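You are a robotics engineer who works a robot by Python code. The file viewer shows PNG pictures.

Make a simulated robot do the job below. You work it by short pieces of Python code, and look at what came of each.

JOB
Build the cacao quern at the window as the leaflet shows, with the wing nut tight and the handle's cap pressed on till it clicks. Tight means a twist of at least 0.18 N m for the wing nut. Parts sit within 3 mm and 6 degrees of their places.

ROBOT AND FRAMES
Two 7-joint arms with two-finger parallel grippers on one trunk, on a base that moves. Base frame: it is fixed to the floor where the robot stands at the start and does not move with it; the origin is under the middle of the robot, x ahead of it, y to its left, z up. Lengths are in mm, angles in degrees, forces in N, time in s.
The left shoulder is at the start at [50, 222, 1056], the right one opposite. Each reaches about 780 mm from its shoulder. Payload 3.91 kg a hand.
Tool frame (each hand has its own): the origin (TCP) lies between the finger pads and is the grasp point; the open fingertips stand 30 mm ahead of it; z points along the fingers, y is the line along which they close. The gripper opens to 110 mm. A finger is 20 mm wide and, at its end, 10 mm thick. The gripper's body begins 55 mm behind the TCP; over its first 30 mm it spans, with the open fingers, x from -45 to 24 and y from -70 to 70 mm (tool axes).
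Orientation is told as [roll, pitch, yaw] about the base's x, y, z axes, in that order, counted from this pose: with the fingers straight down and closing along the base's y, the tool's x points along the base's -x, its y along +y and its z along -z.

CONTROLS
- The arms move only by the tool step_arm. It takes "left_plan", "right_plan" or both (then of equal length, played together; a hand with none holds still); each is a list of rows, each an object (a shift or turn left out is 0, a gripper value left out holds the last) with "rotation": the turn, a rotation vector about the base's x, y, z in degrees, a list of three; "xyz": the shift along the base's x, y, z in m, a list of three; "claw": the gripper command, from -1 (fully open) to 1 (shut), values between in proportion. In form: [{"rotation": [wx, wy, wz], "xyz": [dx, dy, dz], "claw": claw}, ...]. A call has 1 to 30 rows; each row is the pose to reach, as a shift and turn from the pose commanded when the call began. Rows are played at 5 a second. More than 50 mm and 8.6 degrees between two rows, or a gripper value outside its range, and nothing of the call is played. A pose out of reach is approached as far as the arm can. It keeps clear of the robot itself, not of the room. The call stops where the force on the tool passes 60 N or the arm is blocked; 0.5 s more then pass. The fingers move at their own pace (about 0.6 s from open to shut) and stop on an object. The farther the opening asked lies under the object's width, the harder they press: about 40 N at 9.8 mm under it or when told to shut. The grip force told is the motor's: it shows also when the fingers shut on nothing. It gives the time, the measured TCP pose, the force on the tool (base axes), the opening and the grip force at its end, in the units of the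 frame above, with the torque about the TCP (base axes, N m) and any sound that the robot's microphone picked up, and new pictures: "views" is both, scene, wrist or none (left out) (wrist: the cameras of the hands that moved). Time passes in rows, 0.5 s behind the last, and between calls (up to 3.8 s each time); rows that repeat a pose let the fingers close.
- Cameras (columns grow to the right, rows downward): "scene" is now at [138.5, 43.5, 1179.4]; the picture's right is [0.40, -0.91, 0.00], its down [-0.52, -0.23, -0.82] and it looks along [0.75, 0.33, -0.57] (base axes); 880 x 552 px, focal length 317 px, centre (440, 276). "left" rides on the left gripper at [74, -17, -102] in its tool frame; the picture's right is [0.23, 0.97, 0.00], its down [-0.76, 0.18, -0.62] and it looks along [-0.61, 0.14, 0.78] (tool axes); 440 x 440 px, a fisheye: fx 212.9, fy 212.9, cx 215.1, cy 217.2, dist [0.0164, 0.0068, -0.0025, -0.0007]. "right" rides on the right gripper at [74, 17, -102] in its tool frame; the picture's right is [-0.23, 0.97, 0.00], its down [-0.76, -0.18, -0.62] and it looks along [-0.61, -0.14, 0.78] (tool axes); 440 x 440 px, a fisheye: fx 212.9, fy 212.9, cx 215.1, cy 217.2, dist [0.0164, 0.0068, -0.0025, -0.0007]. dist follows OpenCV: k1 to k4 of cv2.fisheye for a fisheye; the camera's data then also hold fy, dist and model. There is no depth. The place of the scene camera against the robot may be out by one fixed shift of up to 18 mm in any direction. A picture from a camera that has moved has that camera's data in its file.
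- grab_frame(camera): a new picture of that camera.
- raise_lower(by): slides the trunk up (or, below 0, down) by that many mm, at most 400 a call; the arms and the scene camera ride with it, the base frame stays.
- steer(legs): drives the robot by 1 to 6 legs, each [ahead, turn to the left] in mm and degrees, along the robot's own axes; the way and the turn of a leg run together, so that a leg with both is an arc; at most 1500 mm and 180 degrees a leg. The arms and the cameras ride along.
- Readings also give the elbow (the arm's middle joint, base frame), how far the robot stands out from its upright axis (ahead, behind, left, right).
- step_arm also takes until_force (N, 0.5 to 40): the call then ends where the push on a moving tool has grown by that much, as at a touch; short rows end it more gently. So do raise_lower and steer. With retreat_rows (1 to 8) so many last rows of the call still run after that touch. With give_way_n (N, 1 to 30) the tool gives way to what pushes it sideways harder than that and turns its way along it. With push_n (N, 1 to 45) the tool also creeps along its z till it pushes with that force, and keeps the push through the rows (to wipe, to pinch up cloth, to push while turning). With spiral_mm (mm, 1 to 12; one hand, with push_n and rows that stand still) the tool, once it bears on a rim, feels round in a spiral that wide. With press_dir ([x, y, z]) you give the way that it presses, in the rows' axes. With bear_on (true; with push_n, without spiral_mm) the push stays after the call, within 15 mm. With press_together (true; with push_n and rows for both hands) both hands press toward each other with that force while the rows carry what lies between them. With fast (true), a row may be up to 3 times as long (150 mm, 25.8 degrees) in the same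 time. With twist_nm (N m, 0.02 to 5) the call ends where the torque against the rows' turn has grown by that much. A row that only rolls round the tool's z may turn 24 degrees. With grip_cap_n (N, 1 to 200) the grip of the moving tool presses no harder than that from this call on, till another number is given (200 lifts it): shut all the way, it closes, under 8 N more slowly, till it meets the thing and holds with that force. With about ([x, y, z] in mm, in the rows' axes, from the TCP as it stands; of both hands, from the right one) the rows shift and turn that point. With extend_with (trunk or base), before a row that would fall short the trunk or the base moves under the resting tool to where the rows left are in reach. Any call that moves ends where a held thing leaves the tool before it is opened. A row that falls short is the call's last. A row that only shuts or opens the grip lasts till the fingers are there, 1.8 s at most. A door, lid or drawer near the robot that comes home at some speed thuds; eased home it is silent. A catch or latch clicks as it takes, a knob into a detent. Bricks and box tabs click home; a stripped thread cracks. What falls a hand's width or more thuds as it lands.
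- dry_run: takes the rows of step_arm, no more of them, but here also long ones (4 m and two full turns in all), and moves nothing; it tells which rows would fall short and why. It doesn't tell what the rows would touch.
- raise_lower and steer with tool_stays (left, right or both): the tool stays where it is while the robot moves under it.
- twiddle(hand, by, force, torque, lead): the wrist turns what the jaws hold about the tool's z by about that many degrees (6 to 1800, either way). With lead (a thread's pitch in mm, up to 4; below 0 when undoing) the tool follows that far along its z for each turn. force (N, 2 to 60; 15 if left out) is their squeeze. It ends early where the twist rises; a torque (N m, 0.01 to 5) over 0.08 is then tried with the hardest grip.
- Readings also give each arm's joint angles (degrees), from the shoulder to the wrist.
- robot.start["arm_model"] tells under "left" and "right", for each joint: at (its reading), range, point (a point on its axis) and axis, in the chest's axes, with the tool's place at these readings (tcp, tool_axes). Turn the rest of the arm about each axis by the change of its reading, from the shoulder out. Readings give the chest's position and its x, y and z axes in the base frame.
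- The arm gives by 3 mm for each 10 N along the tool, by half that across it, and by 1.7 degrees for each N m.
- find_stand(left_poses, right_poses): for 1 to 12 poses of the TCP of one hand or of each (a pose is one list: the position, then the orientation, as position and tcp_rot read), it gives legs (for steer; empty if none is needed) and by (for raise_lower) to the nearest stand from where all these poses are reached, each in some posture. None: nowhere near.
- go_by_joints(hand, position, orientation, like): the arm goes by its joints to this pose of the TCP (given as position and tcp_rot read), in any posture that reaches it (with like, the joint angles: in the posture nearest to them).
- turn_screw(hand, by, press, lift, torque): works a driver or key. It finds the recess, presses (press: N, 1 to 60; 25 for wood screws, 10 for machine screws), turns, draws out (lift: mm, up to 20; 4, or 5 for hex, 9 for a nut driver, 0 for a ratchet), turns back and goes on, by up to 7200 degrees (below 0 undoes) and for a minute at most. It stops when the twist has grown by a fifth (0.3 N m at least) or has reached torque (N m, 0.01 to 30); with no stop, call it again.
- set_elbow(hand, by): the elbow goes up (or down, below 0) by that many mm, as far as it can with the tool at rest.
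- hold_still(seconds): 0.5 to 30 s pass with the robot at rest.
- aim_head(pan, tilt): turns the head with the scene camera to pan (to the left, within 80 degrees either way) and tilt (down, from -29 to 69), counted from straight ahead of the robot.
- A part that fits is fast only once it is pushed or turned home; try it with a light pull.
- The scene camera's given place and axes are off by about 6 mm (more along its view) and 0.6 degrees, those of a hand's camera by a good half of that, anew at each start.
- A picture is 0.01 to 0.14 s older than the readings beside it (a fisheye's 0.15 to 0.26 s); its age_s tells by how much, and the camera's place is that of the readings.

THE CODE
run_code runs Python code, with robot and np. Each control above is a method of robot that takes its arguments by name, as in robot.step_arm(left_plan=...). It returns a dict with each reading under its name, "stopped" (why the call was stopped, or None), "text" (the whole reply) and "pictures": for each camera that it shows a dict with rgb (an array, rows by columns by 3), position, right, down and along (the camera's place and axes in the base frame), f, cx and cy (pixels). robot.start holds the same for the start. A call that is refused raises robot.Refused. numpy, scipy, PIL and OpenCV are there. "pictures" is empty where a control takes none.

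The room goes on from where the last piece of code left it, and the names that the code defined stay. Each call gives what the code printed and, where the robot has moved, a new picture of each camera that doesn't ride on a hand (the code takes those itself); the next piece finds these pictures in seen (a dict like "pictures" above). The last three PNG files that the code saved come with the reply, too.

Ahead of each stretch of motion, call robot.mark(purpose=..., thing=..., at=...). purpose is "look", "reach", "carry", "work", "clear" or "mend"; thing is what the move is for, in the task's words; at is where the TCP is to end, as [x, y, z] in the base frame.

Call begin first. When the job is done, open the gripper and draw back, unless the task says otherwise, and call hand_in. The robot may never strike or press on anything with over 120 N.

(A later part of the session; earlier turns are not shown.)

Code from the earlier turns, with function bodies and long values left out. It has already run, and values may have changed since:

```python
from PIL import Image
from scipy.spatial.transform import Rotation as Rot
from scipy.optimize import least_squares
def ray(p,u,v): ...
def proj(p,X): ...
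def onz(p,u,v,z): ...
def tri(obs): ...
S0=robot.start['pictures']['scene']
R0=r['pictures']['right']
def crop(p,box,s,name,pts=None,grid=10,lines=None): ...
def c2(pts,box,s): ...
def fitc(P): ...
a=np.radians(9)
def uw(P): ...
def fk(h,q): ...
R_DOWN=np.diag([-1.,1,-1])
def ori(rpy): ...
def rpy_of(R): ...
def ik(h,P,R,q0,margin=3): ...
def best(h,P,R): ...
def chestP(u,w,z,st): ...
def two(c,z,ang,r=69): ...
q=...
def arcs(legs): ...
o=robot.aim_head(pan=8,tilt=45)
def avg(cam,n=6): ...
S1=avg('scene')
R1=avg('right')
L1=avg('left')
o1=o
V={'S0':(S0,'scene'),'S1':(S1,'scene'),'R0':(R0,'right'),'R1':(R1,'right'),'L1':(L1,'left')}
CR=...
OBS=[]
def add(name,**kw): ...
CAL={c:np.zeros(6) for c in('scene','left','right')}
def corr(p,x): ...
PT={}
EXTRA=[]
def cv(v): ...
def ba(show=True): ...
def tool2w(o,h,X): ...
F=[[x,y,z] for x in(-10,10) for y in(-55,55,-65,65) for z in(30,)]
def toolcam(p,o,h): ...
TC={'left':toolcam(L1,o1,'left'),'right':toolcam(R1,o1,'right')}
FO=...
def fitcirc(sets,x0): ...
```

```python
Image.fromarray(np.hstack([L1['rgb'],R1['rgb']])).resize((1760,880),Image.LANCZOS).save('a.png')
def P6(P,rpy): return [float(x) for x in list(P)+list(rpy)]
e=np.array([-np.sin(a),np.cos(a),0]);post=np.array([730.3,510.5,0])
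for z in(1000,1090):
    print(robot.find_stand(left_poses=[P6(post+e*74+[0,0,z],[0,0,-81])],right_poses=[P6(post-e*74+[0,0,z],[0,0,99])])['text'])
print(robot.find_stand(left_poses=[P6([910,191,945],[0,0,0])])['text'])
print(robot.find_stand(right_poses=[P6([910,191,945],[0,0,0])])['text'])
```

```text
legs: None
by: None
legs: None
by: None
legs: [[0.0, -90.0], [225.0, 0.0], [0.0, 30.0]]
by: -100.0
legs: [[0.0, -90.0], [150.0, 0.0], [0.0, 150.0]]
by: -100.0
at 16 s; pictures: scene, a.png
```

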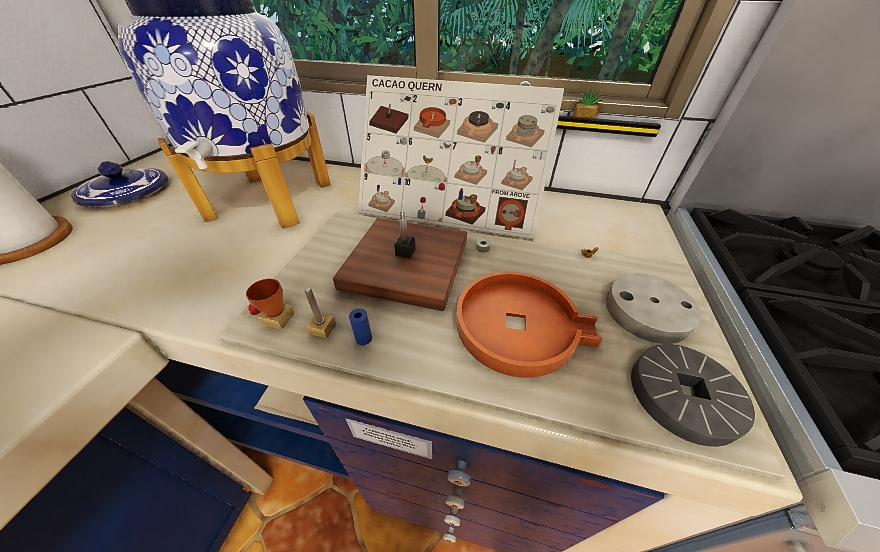

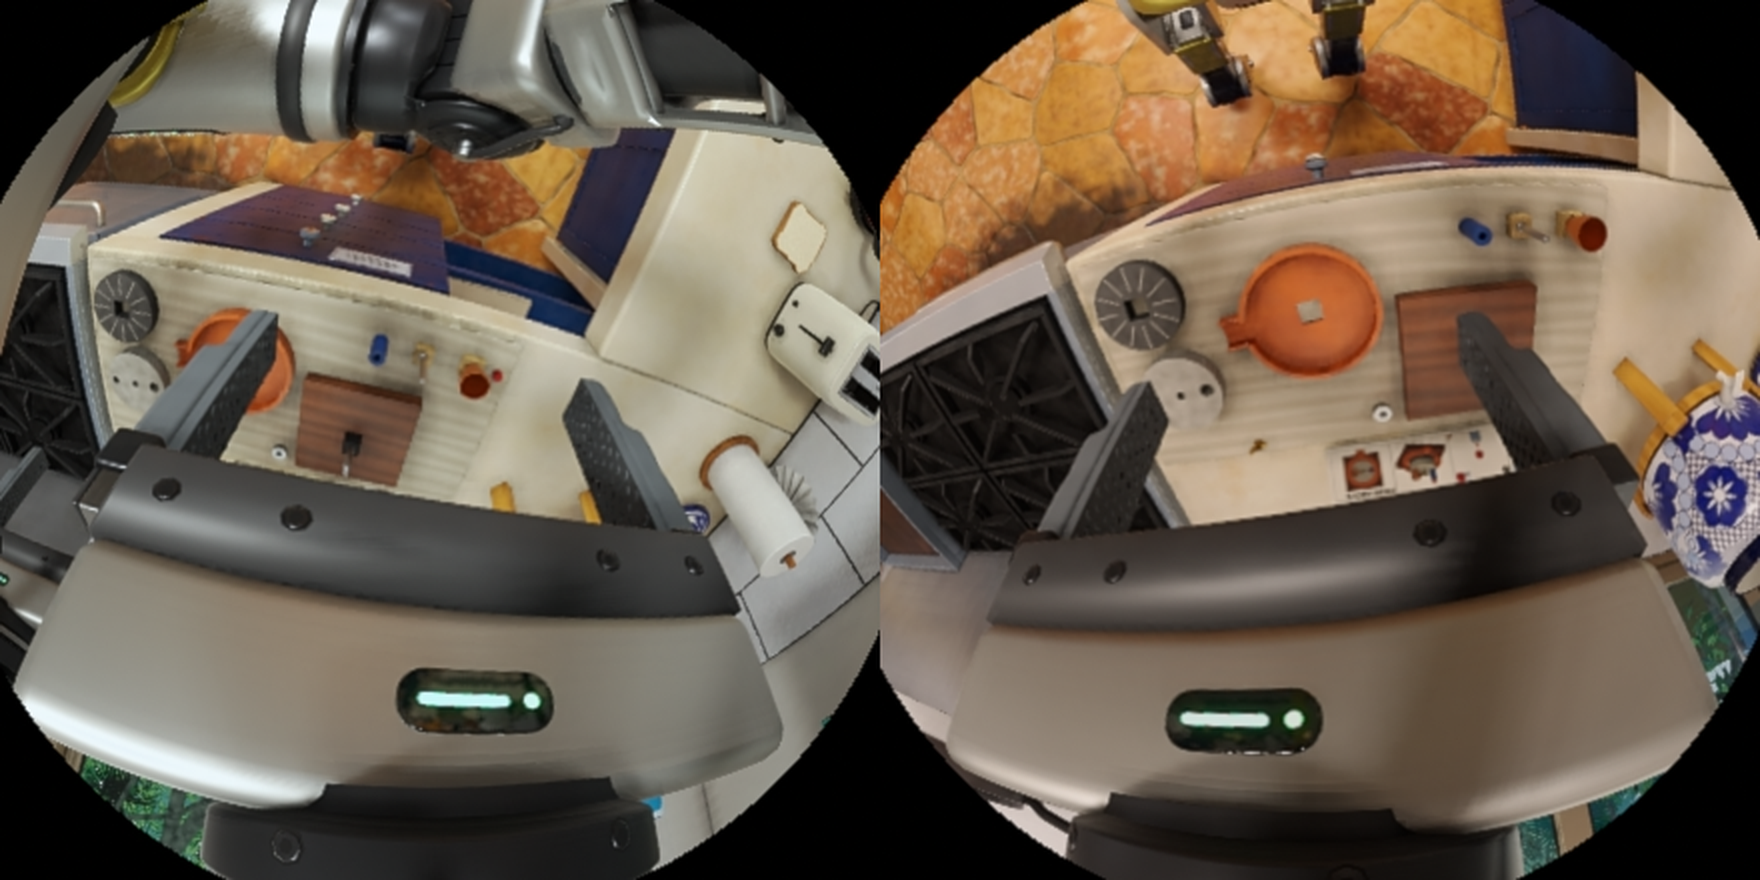

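```python
from scipy.spatial.transform import Slerp
ST={'o':o1}
def Rz(d): return Rot.from_euler('z',d,degrees=True).as_matrix()
def Ry(d): return Rot.from_euler('y',d,degrees=True).as_matrix()
def Rx(d): return Rot.from_euler('x',d,degrees=True).as_matrix()
def pose(h,o=None):
    o=o or ST['o'];return np.array(o[h+'_position'],float),ori(o[h+'_tcp_rot'])
def claw(w): return float(np.clip(1-2*w/110,-1,1))
def torows(h,seq,ref=None):
    P0,R0_=ref or pose(h);rows=[]
    for s in seq:
        r={'xyz':[float(x) for x in (np.array(s[0])-P0)/1000],'rotation':[float(x) for x in Rot.from_matrix(s[1]@R0_.T).as_rotvec(degrees=True)]}
        if len(s)>2 and s[2] is not None: r['claw']=claw(s[2])
        rows.append(r)
    return rows
def lean(psi,phi,yaw=180,out=0): # fingers lean toward heading psi by phi
    return Rz(psi)@Rx(out)@Ry(-phi)@Rz(yaw)@R_DOWN
def pair(c,psi,phi,r):
    R=lean(psi,phi);e=Rz(psi)@[0,1,0];c=np.array(c,float)-30*R[:,2]  # c: middle between finger ends
    return {'left':(c+r*e,R),'right':(c-r*e,R)}
def virt(P,R,hd):
    x,y,h0=ST['o']['robot x, y, heading'];c=np.array([x,y,0]);M=Rz(h0-hd);return c+M@(P-c),M@R
def dry(L=None,Rr=None):
    kw={}
    if L: kw['left_plan']=torows('left',L)
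    if Rr: kw['right_plan']=torows('right',Rr)
    try: return robot.dry_run(**kw)['text']
    except robot.Refused as e: return 'REFUSED '+str(e)
rdyR=(np.array([560,-20,1150.]),lean(12.8,25));midR=(np.array([560,120,1270.]),lean(12.8,10,-90))
rdyL=(np.array([520,380,1150.]),lean(12.8,25));midL=(np.array([450,450,1280.]),lean(12.8,10,90))
for nm,c,hd,psi,phi in [('black',(649,44,920),-10,9,30),('black',(649,44,920),-15,0,30),('black',(649,44,920),5,0,35),('post',(730,510,955),22,9,30),('post',(730,510,955),29,9,30),('post',(730,510,955),12.8,9,40),('post',(730,510,955),29,29,25),('grey',(794,85,922),-15,-40,35),('grey',(794,85,922),-10,-10,30),('grey',(794,85,922),5,-10,40)]:
    seq={'left':[midL,rdyL],'right':[midR,rdyR]}
    for dz in(110,0):
        pp=pair(np.array(c)+[0,0,dz],psi,phi,100)
        for h in pp: seq[h].append(virt(*pp[h],hd))
    print(nm,hd,psi,phi,dry(seq['left'],seq['right']))
```

```text
black -10 9 30 left hand would fall short: row 2, 3, 4 (row 2: joint 2, 7 at its end (1 is at the shoulder); short by 61.0 mm and 99.0 degrees; another posture of the arm reaches the last pose; with extend_with the robot looks for a place from which the rows are in reach)
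black -15 0 30 left hand would fall short: row 2, 3, 4 (row 2: joint 2, 7 at its end (1 is at the shoulder); short by 61.0 mm and 99.0 degrees; another posture of the arm reaches the last pose; with extend_with the robot looks for a place from which the rows are in reach)
black 5 0 35 left hand would fall short: row 2, 3, 4 (row 2: joint 2, 7 at its end (1 is at the shoulder); short by 61.0 mm and 99.0 degrees; another posture of the arm reaches the last pose; with extend_with the robot looks for a place from which the rows are in reach)
right hand would fall short: row 3, 4 (row 3: joint 7 at its end (1 is at the shoulder); short by 49.0 mm and 119.0 degrees; another posture of the arm reaches the last pose; with extend_with the robot looks for a place from which the rows are in reach)
post 22 9 30 left hand would fall short: row 2, 3, 4 (row 2: joint 2, 7 at its end (1 is at the shoulder); short by 61.0 mm and 99.0 degrees; another posture of the arm reaches the last pose; with extend_with the robot looks for a place from which the rows are in reach)
right hand would fall short: row 3, 4 (row 3: joint 7 at its end (1 is at the shoulder); short by 126.0 mm and 111.0 degrees; another posture of the arm reaches the last pose; with extend_with the robot looks for a place from which the rows are in reach)
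post 29 9 30 left hand would fall short: row 2, 3, 4 (row 2: joint 2, 7 at its end (1 is at the shoulder); short by 61.0 mm and 99.0 degrees; another posture of the arm reaches the last pose; with extend_with the robot looks for a place from which the rows are in reach)
right hand would fall short: row 3, 4 (row 3: joint 7 at its end (1 is at the shoulder); short by 110.0 mm and 107.0 degrees; another posture of the arm reaches the last pose; with extend_with the robot looks for a place from which the rows are in reach)
post 12.8 9 40 left hand would fall short: row 2, 3 (row 2: joint 2, 7 at its end (1 is at the shoulder); short by 61.0 mm and 99.0 degrees; another posture of the arm reaches the last pose; with extend_with the robot looks for a place from which the rows are in reach)
right hand would fall short: row 3, 4 (row 3: joint 7 at its end (1 is at the shoulder); short by 141.0 mm and 108.0 degrees; another posture of the arm reaches the last pose; with extend_with the robot looks for a place from which the rows are in reach)
post 29 29 25 left hand would fall short: row 2, 3, 4 (row 2: joint 2, 7 at its end (1 is at the shoulder); short by 61.0 mm and 99.0 degrees; another posture of the arm reaches the last pose; with extend_with the robot looks for a place from which the rows are in reach)
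grey -15 -40 35 left hand would fall short: row 2, 3, 4 (row 2: joint 2, 7 at its end (1 is at the shoulder); short by 61.0 mm and 99.0 degrees; another posture of the arm reaches the last pose; with extend_with the robot looks for a place from which the rows are in reach)
right hand would fall short: row 3, 4 (row 3: joint 7 at its end (1 is at the shoulder); short by 106.0 mm and 96.0 degrees; another posture of the arm reaches the last pose; with extend_with the robot looks for a place from which the rows are in reach)
grey -10 -10 30 left hand would fall short: row 2, 3, 4 (row 2: joint 2, 7 at its end (1 is at the shoulder); short by 61.0 mm and 99.0 degrees; another posture of the arm reaches the last pose; with extend_with the robot looks for a place from which the rows are in reach)
grey 5 -10 40 left hand would fall short: row 2, 3, 4 (row 2: joint 2, 7 at its end (1 is at the shoulder); short by 61.0 mm and 99.0 degrees; another posture of the arm reaches the last pose; with extend_with the robot looks for a place from which the rows are in reach)
right hand would fall short: row 3, 4 (row 3: joint 7 at its end (1 is at the shoulder); short by 87.0 mm and 115.0 degrees; another posture of the arm reaches the last pose; with extend_with the robot looks for a place from which the rows are in reach)
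at 16 s; pictures: scene
```

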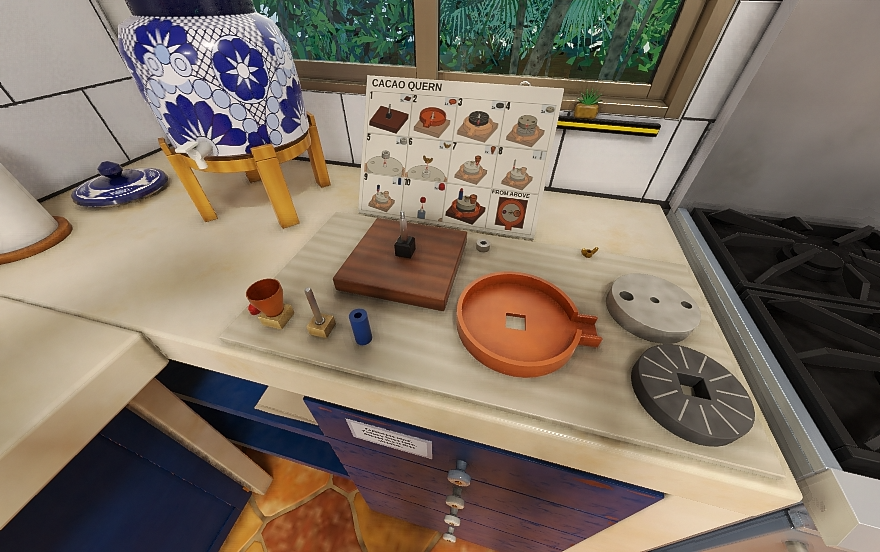

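```python
def torows(h,seq,ref=None):
    P0,R0_=ref or pose(h);rows=[];prev=np.zeros(3)
    for s in seq:
        v=Rot.from_matrix(s[1]@R0_.T).as_rotvec(degrees=True);n=np.linalg.norm(v)
        if n>1e-6:
            v2=v*(n-360)/n
            if np.linalg.norm(v2-prev)<np.linalg.norm(v-prev): v=v2
        prev=v
        r={'xyz':[float(x) for x in (np.array(s[0])-P0)/1000],'rotation':[float(x) for x in v]}
        if len(s)>2 and s[2] is not None: r['claw']=claw(s[2])
        rows.append(r)
    return rows
def track(h,seq,q=None,hd=None,cz=None,n=6,start=None):
    o=ST['o'];C=np.array(o['chest position'],float);x,y,h0=o['robot x, y, heading']
    if hd is not None: C=np.array([x,y,C[2]]);h0=hd
    if cz: C[2]=cz
    A=Rz(h0);q=np.array(o[h+'_joint angles']) if q is None else q
    Pp,Rp=start or pose(h)
    for s in seq:
        sl=Slerp([0,1],Rot.from_matrix([Rp,s[1]]))
        for t in np.linspace(0,1,n+1)[1:]:
            q,e=ik(h,A.T@(Pp+(s[0]-Pp)*t-C),A.T@sl(t).as_matrix(),q,margin=0.5)
        Pp,Rp=s[:2];print(h,np.round(s[0]),q.round(),round(e,1),'elbow',(C+A@fk(h,q)[2][3]).round())
    return q
track('left',[midL,rdyL]);track('right',[midR,rdyR])
print(torows('left',[midL,rdyL]))
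d=robot.dry_run(left_plan=torows('left',[midL,rdyL]));print(d.keys(),d['text'])
print(dry([midL]))
```

```text
left [ 450.  450. 1280.] [  1. 146.  38. 119. -33.  78. -43.] 0.0 elbow [ 171.  592. 1475.]
left [ 520.  380. 1150.] [-47. 146.  72. 131. -84.  74.  94.] 0.0 elbow [ 350.  627. 1392.]
right [ 560.  120. 1270.] [139.  47. -97. 114. -57.  99. -22.] 0.0 elbow [ 478. -162. 1383.]
right [ 560.  -20. 1150.] [ 154.   92. -123.  143.  -86.   95.   52.] 1.5 elbow [ 370. -282. 1219.]
[{'xyz': [0.1314, -0.013300000000000011, -0.13679999999999995], 'rotation': [-6.079827099885142, -9.428335110264479, 89.83668736052061]}, {'xyz': [0.20139999999999997, -0.08330000000000001, -0.2668], 'rotation': [-38.1394368984935, -8.78744124831359, 175.81546977381674]}]
dict_keys(['stopped', 'text', 'every row is in reach', 'pictures']) every row is in reach
every row is in reach
at 16 s; pictures: scene
```

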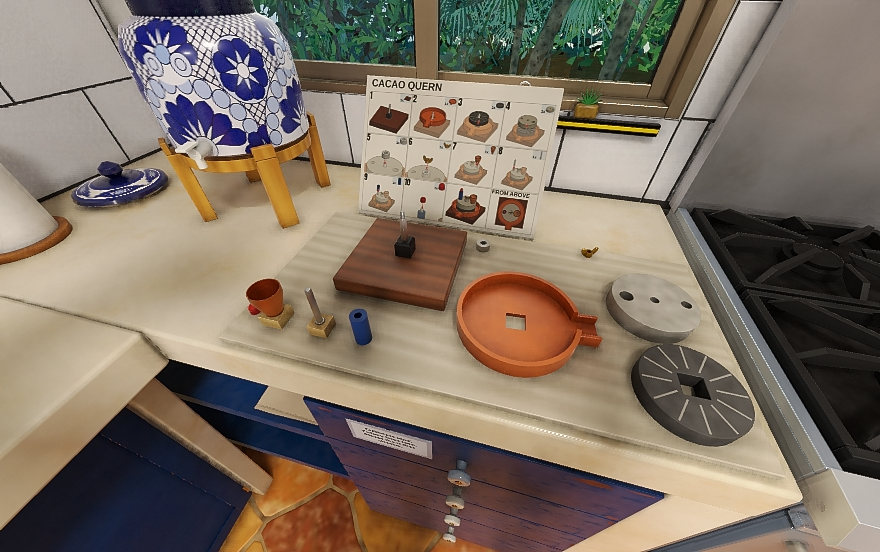

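```python
rdyR=(np.array([620,20,1150.]),lean(12.8,25));midR=(np.array([590,150,1270.]),lean(12.8,10,-90))
rdyL=(np.array([560,420,1150.]),lean(12.8,25));midL=(np.array([450,450,1280.]),lean(12.8,10,90))
for nm,c,hd,psi,phi in [('black',(649,44,920),-10,9,30),('black',(649,44,920),-15,0,30),('black',(649,44,920),5,0,35),('post',(730,510,955),22,9,30),('post',(730,510,955),29,9,30),('post',(730,510,955),12.8,9,40),('post',(730,510,955),29,29,25),('grey',(794,85,922),-15,-40,35),('grey',(794,85,922),-10,-10,30),('grey',(794,85,922),5,-10,40)]:
    seq={'left':[midL,rdyL],'right':[midR,rdyR]}
    for dz in(110,0):
        pp=pair(np.array(c)+[0,0,dz],psi,phi,100)
        for h in pp: seq[h].append(virt(*pp[h],hd))
    print(nm,hd,psi,phi,dry(seq['left'],seq['right']))
# tray with left hand
tc=np.array([672.3,281.3,0]);pc=np.array([729.5,509.5,0])
def u_(d): return np.array([np.cos(np.radians(d)),np.sin(np.radians(d)),0])
for d in(215,229,245):
    seq=[(tc+91*u_(d)+[0,0,1010],ori([0,0,d-90])),(tc+91*u_(d)+[0,0,950],ori([0,0,d-90])),(tc+91*u_(d)+[0,0,1080],ori([0,0,d-90])),(pc+91*u_(d-104)+[0,0,1080],ori([0,0,d-194])),(pc+91*u_(d-104)+[0,0,978],ori([0,0,d-194]))]
    track('left',seq,q=np.array([70,20,-70,80,-90,90,0.]),start=seq[0])
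```

```text
black -10 9 30 left hand would fall short: row 3, 4 (row 3: joint 1, 2 at its end (1 is at the shoulder); short by 112.0 mm and 16.0 degrees; another posture of the arm reaches the last pose; with extend_with the robot looks for a place from which the rows are in reach)
black -15 0 30 left hand would fall short: row 3, 4 (row 3: joint 1, 2 at its end (1 is at the shoulder); short by 75.0 mm and 10.0 degrees; another posture of the arm reaches the last pose; with extend_with the robot looks for a place from which the rows are in reach)
black 5 0 35 left hand would fall short: row 3, 4 (row 3: joint 1, 2 at its end (1 is at the shoulder); short by 205.0 mm and 13.0 degrees; another posture of the arm reaches the last pose; with extend_with the robot looks for a place from which the rows are in reach)
post 22 9 30 left hand would fall short: row 3, 4 (row 3: joint 1, 2 at its end (1 is at the shoulder); short by 10.0 mm and 1.0 degrees; another posture of the arm reaches the last pose; with extend_with the robot looks for a place from which the rows are in reach)
post 29 9 30 left hand would fall short: row 3, 4 (row 3: joint 1, 2 at its end (1 is at the shoulder); short by 101.0 mm and 9.0 degrees; another posture of the arm reaches the last pose; with extend_with the robot looks for a place from which the rows are in reach)
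post 12.8 9 40 every row is in reach
post 29 29 25 left hand would fall short: row 3, 4 (row 3: joint 1, 2 at its end (1 is at the shoulder); short by 104.0 mm and 0.0 degrees; another posture of the arm reaches the last pose; with extend_with the robot looks for a place from which the rows are in reach)
grey -15 -40 35 left hand would fall short: row 3, 4 (row 3: joint 1, 2 at its end (1 is at the shoulder); short by 65.0 mm and 7.0 degrees; another posture of the arm reaches the last pose; with extend_with the robot looks for a place from which the rows are in reach)
grey -10 -10 30 left hand would fall short: row 3, 4 (row 3: joint 1, 2 at its end (1 is at the shoulder); short by 122.0 mm and 4.0 degrees; another posture of the arm reaches the last pose; with extend_with the robot looks for a place from which the rows are in reach)
grey 5 -10 40 left hand would fall short: row 3, 4 (row 3: joint 1, 2 at its end (1 is at the shoulder); short by 231.0 mm and 22.0 degrees; another posture of the arm reaches the last pose; with extend_with the robot looks for a place from which the rows are in reach)
left [ 598.  229. 1010.] [ 82.   2. -84.  86. -99.  95.  16.] 0.0 elbow [ 484.  494. 1179.]
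left [598. 229. 950.] [  76.    2.  -89.   84. -104.   89.   15.] 0.0 elbow [ 479.  492. 1149.]
left [ 598.  229. 1080.] [ 88.   1. -79.  85. -93. 101.  16.] 0.0 elbow [ 488.  490. 1215.]
left [ 697.  594. 1080.] [  90.   33.  -80.   59.  -95.   99. -146.] 0.0 elbow [ 415.  639. 1225.]
left [697. 594. 978.] [  80.   33.  -82.   59.  -98.   88. -146.] 0.0 elbow [ 412.  639. 1179.]
left [ 613.  213. 1010.] [  79.   -3.  -81.   79. -103.   98.   27.] 0.0 elbow [ 486.  470. 1166.]
left [613. 213. 950.] [  73.   -3.  -85.   77. -107.   92.   25.] 0.0 elbow [ 479.  469. 1137.]
left [ 613.  213. 1080.] [ 86.  -4. -75.  79. -98. 104.  27.] 0.0 elbow [ 491.  465. 1203.]
left [ 677.  584. 1080.] [  87.   37.  -75.   68.  -97.  102. -127.] 0.0 elbow [ 402.  653. 1214.]
left [677. 584. 978.] [  78.   37.  -78.   68. -101.   90. -127.] 0.0 elbow [ 397.  652. 1170.]
left [ 634.  199. 1010.] [  80.   -7.  -80.   70. -104.   97.   38.] 0.0 elbow [ 488.  446. 1170.]
left [634. 199. 950.] [  74.   -8.  -85.   68. -107.   91.   37.] 0.0 elbow [ 482.  444. 1141.]
left [ 634.  199. 1080.] [ 86.  -9. -75.  70. -99. 103.  39.] 0.0 elbow [ 492.  442. 1207.]
left [ 659.  567. 1080.] [  86.   39.  -74.   77.  -96.  102. -105.] 0.0 elbow [ 393.  662. 1210.]
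left [659. 567. 978.] [  76.   39.  -78.   77. -101.   91. -106.] 0.0 elbow [ 386.  661. 1167.]
at 16 s; pictures: scene
```

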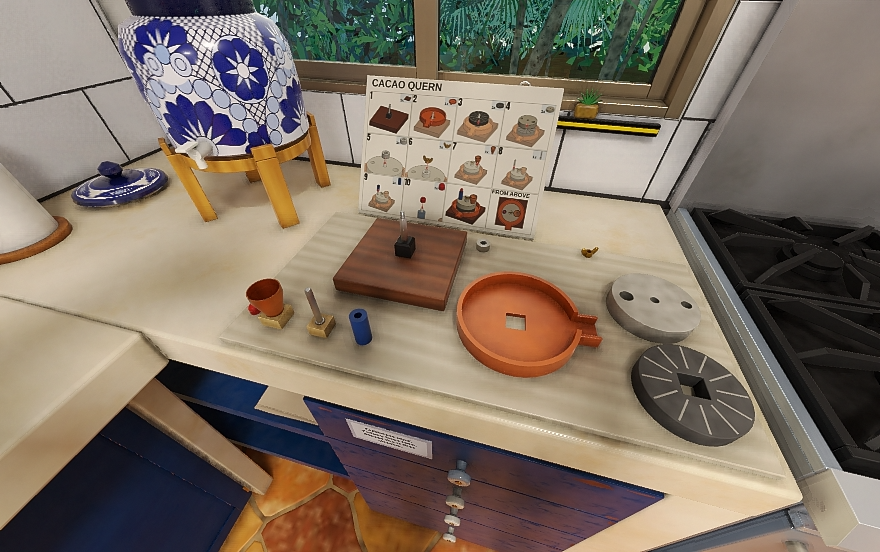

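```python
from scipy.ndimage import gaussian_filter1d
def dense(h,wps,blend=0.06,start=None):
    P0,R0_=start or pose(h);w0=ST.get('w_'+h,ST['o'][h+'_width'])
    Ps=[P0];Rs=[R0_];Ws=[w0]
    for w in wps: Ps.append(np.array(w[0],float));Rs.append(w[1]);Ws.append(w[2] if len(w)>2 and w[2] is not None else Ws[-1])
    L=[max(np.linalg.norm(Ps[i+1]-Ps[i])/45,np.degrees(Rot.from_matrix(Rs[i+1]@Rs[i].T).magnitude())/8,1e-3) for i in range(len(Ps)-1)]
    T=np.r_[0,np.cumsum(L)];t=np.linspace(0,T[-1],401)
    P=np.stack([np.interp(t,T,np.array(Ps)[:,k]) for k in range(3)],1);W=np.interp(t,T,Ws)
    if blend and len(wps)>1:
        E=np.vstack([2*P[0]-P[:0:-1],P,2*P[-1]-P[-2::-1]]);P=gaussian_filter1d(E,blend*400,axis=0)[400:801]
    return P,Slerp(T,Rot.from_matrix(Rs))(np.clip(t,0,T[-1])),W,T[-1]
def ease(n,r=0.2):
    t=(np.arange(n)+.5)/n;v=np.minimum(1,np.minimum(t,1-t)/r+0.25);return np.cumsum(v)/v.sum()
def brief(o,hs=('left','right')):
    print('t',o['clock'],'stopped',o['stopped'],'base',o['robot x, y, heading'],'chest z',o['chest position'][2])
    for h in hs: print(' ',h,o[h+'_position'],o[h+'_tcp_rot'],'F',o[h+'_ft_force'],'T',o[h+'_wrist_torque'],'w',o[h+'_width'],'g',o[h+'_grasp_force'],'q',np.round(o[h+'_joint angles']))
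    skip=('clock','left_','right_','trunk travel','robot x','stands out','chest','head pan','stops so far')
    for ln in o['text'].split('\n'):
        if not ln.startswith(skip): print('  >>',ln)
def plan(L=None,R=None,n=None,speed=1.,blend=0.06,start={}):
    D={h:dense(h,w,blend,start.get(h)) for h,w in(('left',L),('right',R)) if w}
    if n is None: n=int(np.clip(np.ceil(max(d[3] for d in D.values())*1.2/speed),2,30))
    idx=np.round(ease(n)*400).astype(int);kw={}
    for h,(P,Rr,W,_) in D.items():
        w=L if h=='left' else R;usew=any(len(x)>2 and x[2] is not None for x in w)
        kw[h+'_plan']=torows(h,[(P[i],Rr[i].as_matrix(),W[i] if usew else None) for i in idx],start.get(h))
    return kw,D
def go(L=None,R=None,n=None,speed=1.,blend=0.06,check=True,start={},**k):
    kw,D=plan(L,R,n,speed,blend,start)
    if check:
        t=robot.dry_run(**kw)['text']
        if t!='every row is in reach': print('NOT MOVED:',t);return None
    o=robot.step_arm(**kw,**k);ST['o']=o
    for h in D: ST['w_'+h]=D[h][2][-1]
    brief(o,list(D));return o
def mark(p,t,at): robot.mark(purpose=p,thing=t,at=[float(x) for x in at])
Pr=np.array([640,-50,1110.])
mark('reach','dark lower stone',Pr)
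o=go(R=[([600,120,1250],lean(11,14,-90),80),(Pr,lean(9,30),50)])
if o:
    dT=235;Pl=tc+91*u_(dT)+[0,0,1020]
    q=track('left',[(Pl,ori([0,0,dT-90]))],q=np.array([79,-3,-81,79,-103,98,27.]),start=(Pl,ori([0,0,dT-90])))
    mark('reach','orange tray',Pl)
    o=robot.go_by_joints(hand='left',position=Pl.tolist(),orientation=[0,0,dT-90],like=q.tolist());ST['o']=o;brief(o)
    L2=avg('left');R2=avg('right');S2=avg('scene');o2=o
    crop(L2,(0,0,440,300),4,'a.png');crop(R2,(0,0,440,300),4,'b.png')
```

```text
t 21.7 stopped None base [191.6, 207.8, 12.8] chest z 1219.4
  right [639.2, -48.3, 1109.9] [0.3, 29.9, -171.1] F [-0.3, -0.3, -0.6] T [-0.02, 0.0, -0.02] w 50.2 g 0.1 q [ 139.   92. -125.  133. -103.   80.   46.]
  >> right joints allow a turn about the tool's z of: [120.0, -210.0]
left [ 620.  207. 1020.] [  80.   -5.  -79.   76. -103.   98.   31.] 0.0 elbow [ 488.  460. 1172.]
Traceback (most recent call last):
  File "code17", line 45, in <module>
    o=robot.go_by_joints(hand='left',position=Pl.tolist(),orientation=[0,0,dT-90],like=q.tolist());ST['o']=o;brief(o)
Refused: it found no way there; nothing moved
at 22 s; pictures: scene
```

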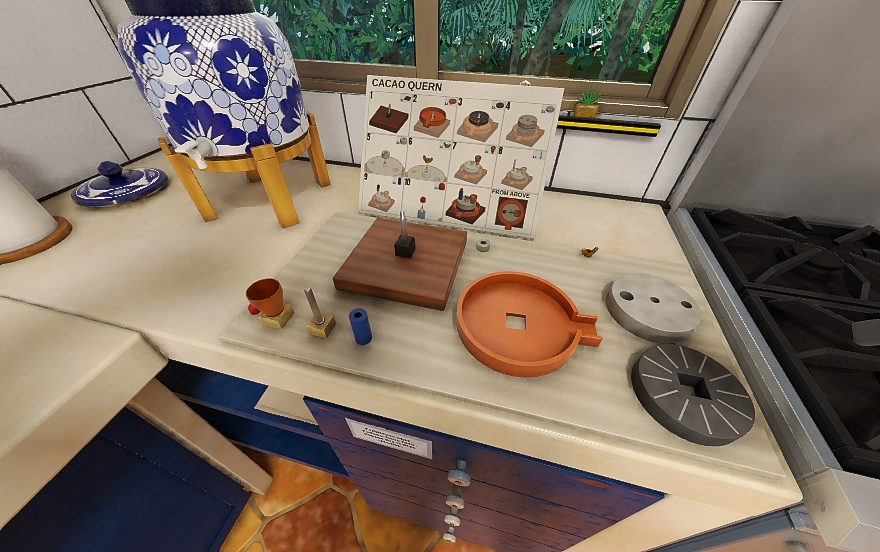

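```python
o=ST['o'];C=np.array(o['chest position']);A=Rz(o['robot x, y, heading'][2]);q0=np.array(o['left_joint angles']);Ps=pose('left')[0]
def dev(q1):
    pts=np.array([C+A@fk('left',q0+(q1-q0)*t)[0] for t in np.linspace(0,1,25)]);a_,b_=pts[0],pts[-1]
    t=np.clip((pts-a_)@(b_-a_)/((b_-a_)**2).sum(),0,1);return np.linalg.norm(pts-a_-t[:,None]*(b_-a_),axis=1).max().round(),pts[:,2].min().round(),pts[::4].round()
print(dev(q))
for P in([620,300,1080],[600,400,1100],[560,450,1100],[520,520,1100],[600,500,1100],[560,560,1120],[480,560,1120]):
  for yaw in(60,100,145):
    for sd in([80,40,-75,100,-100,98,0.],[50,70,-50,110,-100,100,0.]):
        qq,e=ik('left',A.T@(np.array(P)-C),A.T@ori([0,0,yaw]),np.array(sd));print(P,yaw,qq.round(),round(e),dev(qq)[:2])
```

```text
(np.float64(310.0), np.float64(1020.0), array([[ 317.,  463., 1416.],
       [ 335.,  605., 1386.],
       [ 397.,  683., 1282.],
       [ 500.,  651., 1163.],
       [ 591.,  522., 1081.],
       [ 630.,  355., 1039.],
       [ 620.,  207., 1020.]]))
[620, 300, 1080] 60 [ 87.  11. -77.  87. -94. 103. -57.] 0 (np.float64(267.0), np.float64(1080.0))
[620, 300, 1080] 60 [ 85.  10. -74.  87. -96. 105. -57.] 0 (np.float64(270.0), np.float64(1080.0))
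[620, 300, 1080] 100 [ 86.  11. -76.  87. -94. 103. -17.] 0 (np.float64(268.0), np.float64(1080.0))
[620, 300, 1080] 100 [ 88.  11. -78.  87. -92. 101. -17.] 0 (np.float64(265.0), np.float64(1080.0))
[620, 300, 1080] 145 [ 86.  11. -76.  87. -95. 103.  28.] 0 (np.float64(268.0), np.float64(1080.0))
[620, 300, 1080] 145 [ 86.  11. -76.  87. -94. 103.  28.] 0 (np.float64(268.0), np.float64(1080.0))
[600, 400, 1100] 60 [ 87.  28. -73.  98. -91. 106. -63.] 0 (np.float64(232.0), np.float64(1100.0))
[600, 400, 1100] 60 [ 81.  26. -66.  98. -95. 111. -64.] 0 (np.float64(238.0), np.float64(1100.0))
[600, 400, 1100] 100 [ 87.  28. -73.  98. -91. 106. -23.] 0 (np.float64(232.0), np.float64(1100.0))
[600, 400, 1100] 100 [ 84.  27. -69.  98. -93. 109. -23.] 0 (np.float64(235.0), np.float64(1100.0))
[600, 400, 1100] 145 [ 87.  28. -72.  98. -91. 106.  22.] 0 (np.float64(233.0), np.float64(1100.0))
[600, 400, 1100] 145 [ 81.  26. -65.  98. -95. 112.  21.] 0 (np.float64(238.0), np.float64(1100.0))
[560, 450, 1100] 60 [ 85.  40. -71. 109. -88. 107. -65.] 0 (np.float64(205.0), np.float64(1100.0))
[560, 450, 1100] 60 [ 79.  38. -63. 109. -92. 112. -64.] 0 (np.float64(209.0), np.float64(1100.0))
[560, 450, 1100] 100 [ 85.  40. -71. 109. -88. 107. -25.] 0 (np.float64(205.0), np.float64(1100.0))
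[560, 450, 1100] 100 [ 79.  38. -63. 109. -92. 112. -24.] 0 (np.float64(209.0), np.float64(1100.0))
[560, 450, 1100] 145 [ 86.  40. -71. 109. -88. 106.  20.] 0 (np.float64(205.0), np.float64(1100.0))
[560, 450, 1100] 145 [ 79.  38. -63. 109. -92. 112.  21.] 0 (np.float64(209.0), np.float64(1100.0))
[520, 520, 1100] 60 [ 85.  56. -70. 116. -85. 106. -73.] 0 (np.float64(174.0), np.float64(1100.0))
[520, 520, 1100] 60 [ 75.  53. -58. 116. -89. 112. -72.] 0 (np.float64(176.0), np.float64(1100.0))
[520, 520, 1100] 100 [ 85.  56. -69. 116. -85. 106. -33.] 0 (np.float64(174.0), np.float64(1100.0))
[520, 520, 1100] 100 [ 75.  53. -58. 116. -89. 112. -32.] 0 (np.float64(176.0), np.float64(1100.0))
[520, 520, 1100] 145 [ 84.  56. -69. 116. -85. 106.  12.] 0 (np.float64(174.0), np.float64(1100.0))
[520, 520, 1100] 145 [ 75.  53. -58. 116. -89. 112.  13.] 0 (np.float64(176.0), np.float64(1100.0))
[600, 500, 1100] 60 [ 86.  42. -71.  97. -91. 106. -78.] 0 (np.float64(211.0), np.float64(1100.0))
[600, 500, 1100] 60 [ 81.  40. -64.  97. -95. 111. -78.] 0 (np.float64(214.0), np.float64(1100.0))
[600, 500, 1100] 100 [ 86.  42. -71.  97. -91. 106. -38.] 0 (np.float64(211.0), np.float64(1100.0))
[600, 500, 1100] 100 [ 80.  40. -62.  97. -96. 112. -38.] 0 (np.float64(215.0), np.float64(1100.0))
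[600, 500, 1100] 145 [ 86.  42. -71.  97. -91. 106.   7.] 0 (np.float64(211.0), np.float64(1100.0))
[600, 500, 1100] 145 [ 79.  40. -62.  97. -96. 112.   7.] 0 (np.float64(215.0), np.float64(1100.0))
[560, 560, 1120] 60 [ 87.  54. -69. 103. -87. 109. -84.] 0 (np.float64(184.0), np.float64(1120.0))
[560, 560, 1120] 60 [ 82.  53. -62. 103. -90. 112. -84.] 0 (np.float64(185.0), np.float64(1120.0))
[560, 560, 1120] 100 [ 88.  54. -70. 103. -87. 108. -44.] 0 (np.float64(183.0), np.float64(1120.0))
[560, 560, 1120] 100 [ 82.  53. -62. 103. -90. 112. -44.] 0 (np.float64(185.0), np.float64(1120.0))
[560, 560, 1120] 145 [ 88.  54. -70. 103. -87. 108.   1.] 0 (np.float64(183.0), np.float64(1120.0))
[560, 560, 1120] 145 [ 82.  53. -62. 103. -90. 112.   1.] 0 (np.float64(185.0), np.float64(1120.0))
[480, 560, 1120] 60 [ 88.  67. -68. 121. -80. 107. -78.] 0 (np.float64(150.0), np.float64(1120.0))
[480, 560, 1120] 60 [ 77.  65. -56. 121. -83. 112. -77.] 0 (np.float64(149.0), np.float64(1120.0))
[480, 560, 1120] 100 [ 88.  67. -68. 121. -80. 107. -38.] 0 (np.float64(150.0), np.float64(1120.0))
[480, 560, 1120] 100 [ 77.  65. -56. 121. -83. 112. -37.] 0 (np.float64(149.0), np.float64(1120.0))
[480, 560, 1120] 145 [ 86.  67. -67. 121. -81. 108.   7.] 0 (np.float64(150.0), np.float64(1120.0))
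[480, 560, 1120] 145 [ 77.  65. -56. 121. -83. 112.   8.] 0 (np.float64(149.0), np.float64(1120.0))
at 22 s; pictures: none, as the robot has not moved
```

```python
dT=235;Pl=tc+91*u_(dT)+[0,0,1010]
P=np.array([560,545,1110.]);qq,e=ik('left',A.T@(P-C),A.T@ori([0,0,80]),np.array([85,52,-70,103,-88,106,-60.]))
mark('reach','orange tray',Pl)
o=robot.go_by_joints(hand='left',position=P.tolist(),orientation=[0,0,80],like=qq.tolist());ST['o']=o;brief(o)
L2=avg('left');R2=avg('right');o2=o
crop(L2,(0,0,440,300),4,'a.png');crop(R2,(0,0,440,300),4,'b.png')
```

```text
t 25.4 stopped None base [191.5, 207.8, 12.8] chest z 1229.3
  left [560.3, 544.8, 1109.4] [0.1, -0.1, 80.0] F [-0.5, 0.4, 1.3] T [0.01, 0.02, 0.01] w 110.1 g 0.1 q [ 85.  53. -69. 105. -89. 107. -61.]
  right [639.1, -48.1, 1109.5] [0.3, 29.8, -171.0] F [0.6, 0.1, 0.5] T [0.01, -0.01, -0.02] w 50.2 g 0.0 q [ 146.   93. -134.  134. -105.   80.   46.]
at 25 s; pictures: scene, a.png, b.png
```

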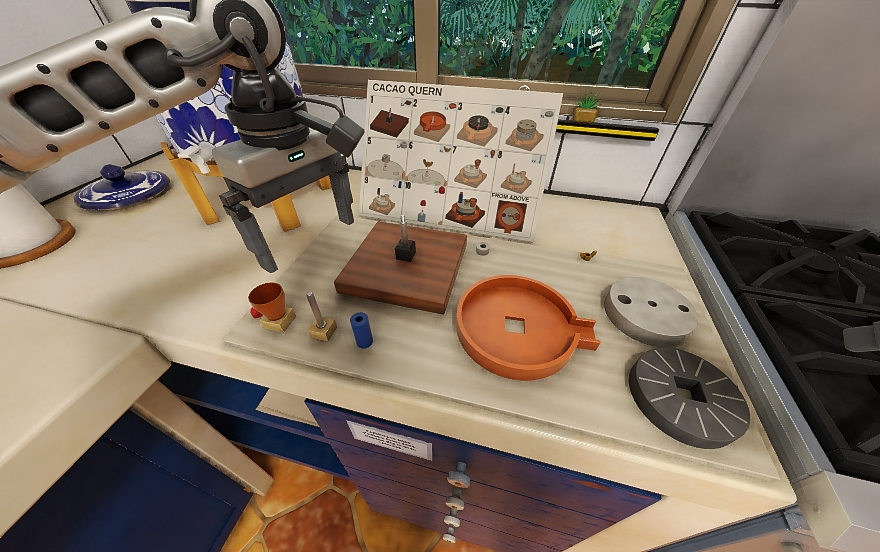

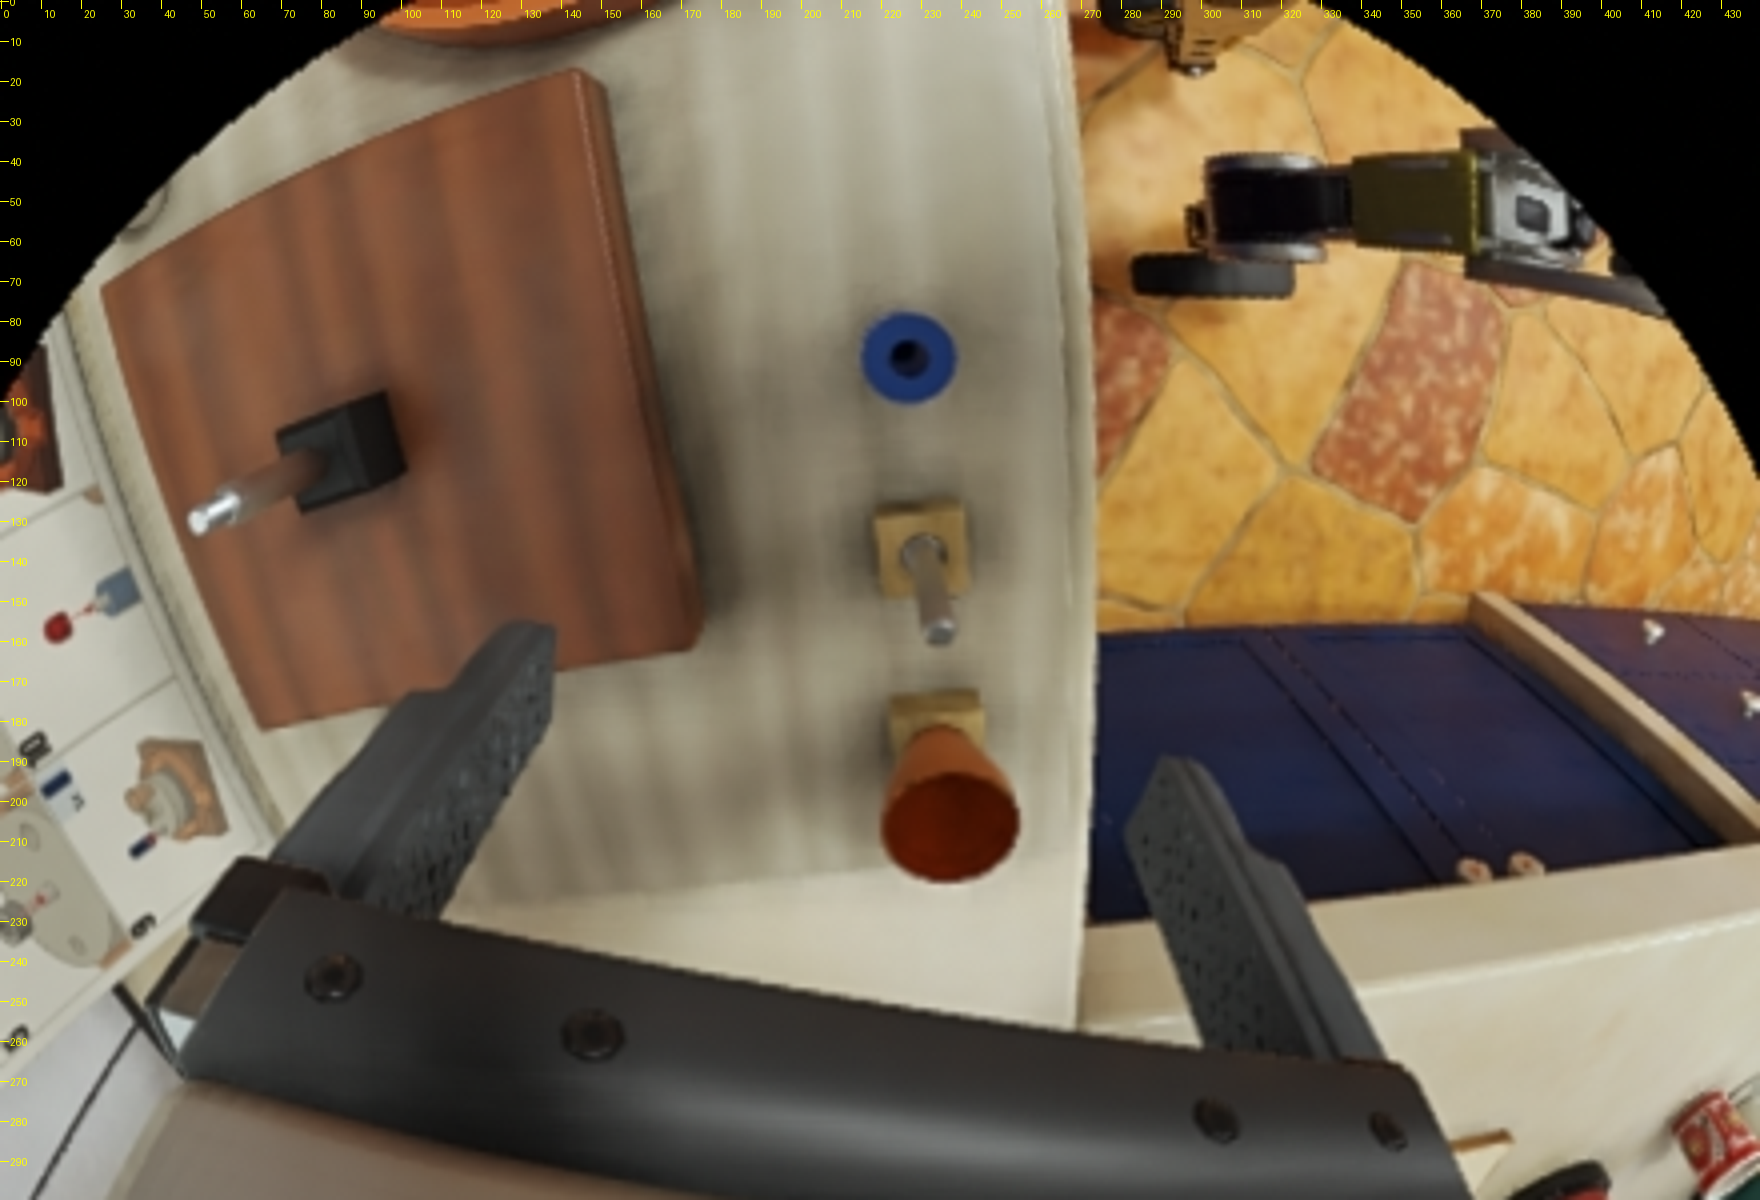

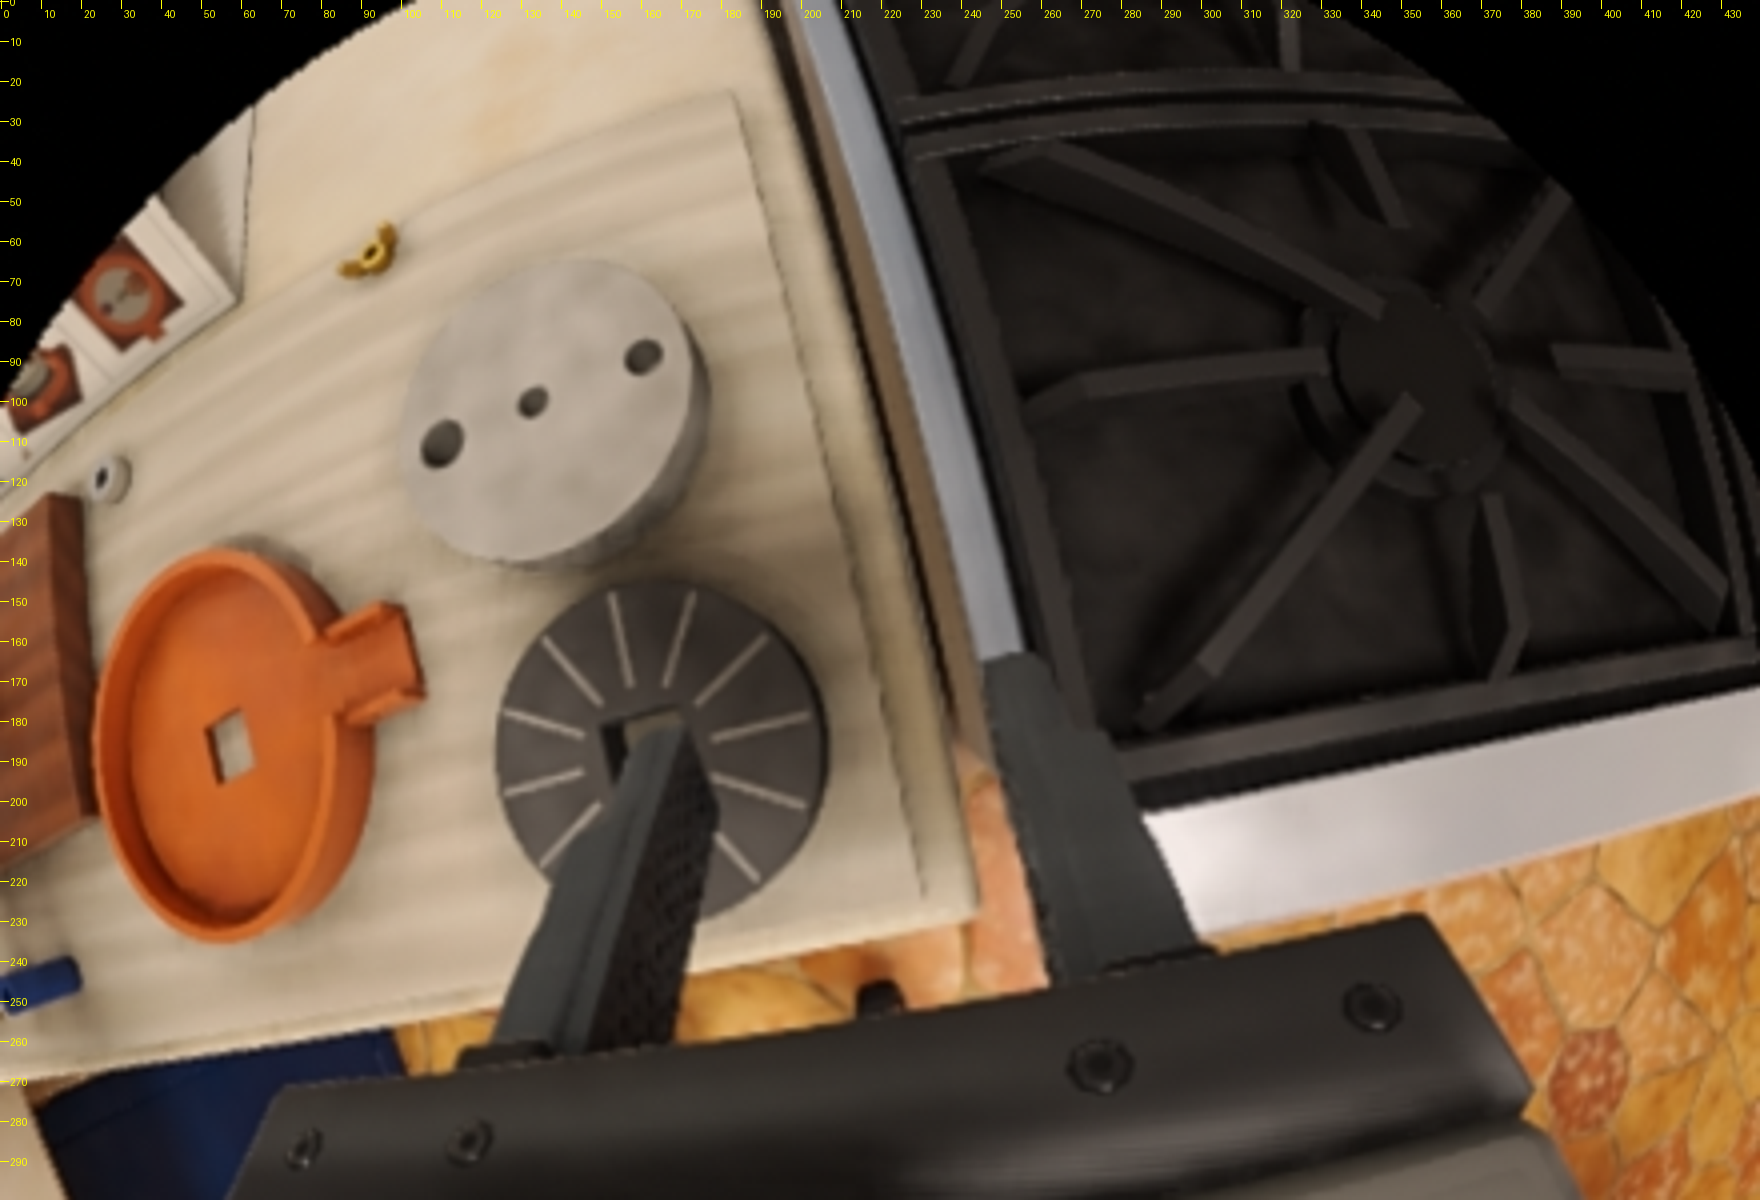

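```python
S2=avg('scene')
V.update({'L2':(L2,'left'),'R2':(R2,'right'),'S2':(S2,'scene')})
F=[[x,y,30] for x in(-10,10) for y in(-55,55)]
crop(S2,(230,190,490,360),7,'a.png',pts=proj(cv('S2'),tool2w(o2,'left',F)))
crop(L2,(15,5,265,230),6,'b.png',pts=proj(cv('L2'),[PT[k] for k in PT]))
crop(R2,(10,45,220,240),7,'c.png',pts=proj(cv('R2'),[PT[k] for k in PT]))
```

```text
at 25 s; pictures: a.png, b.png, c.png
```

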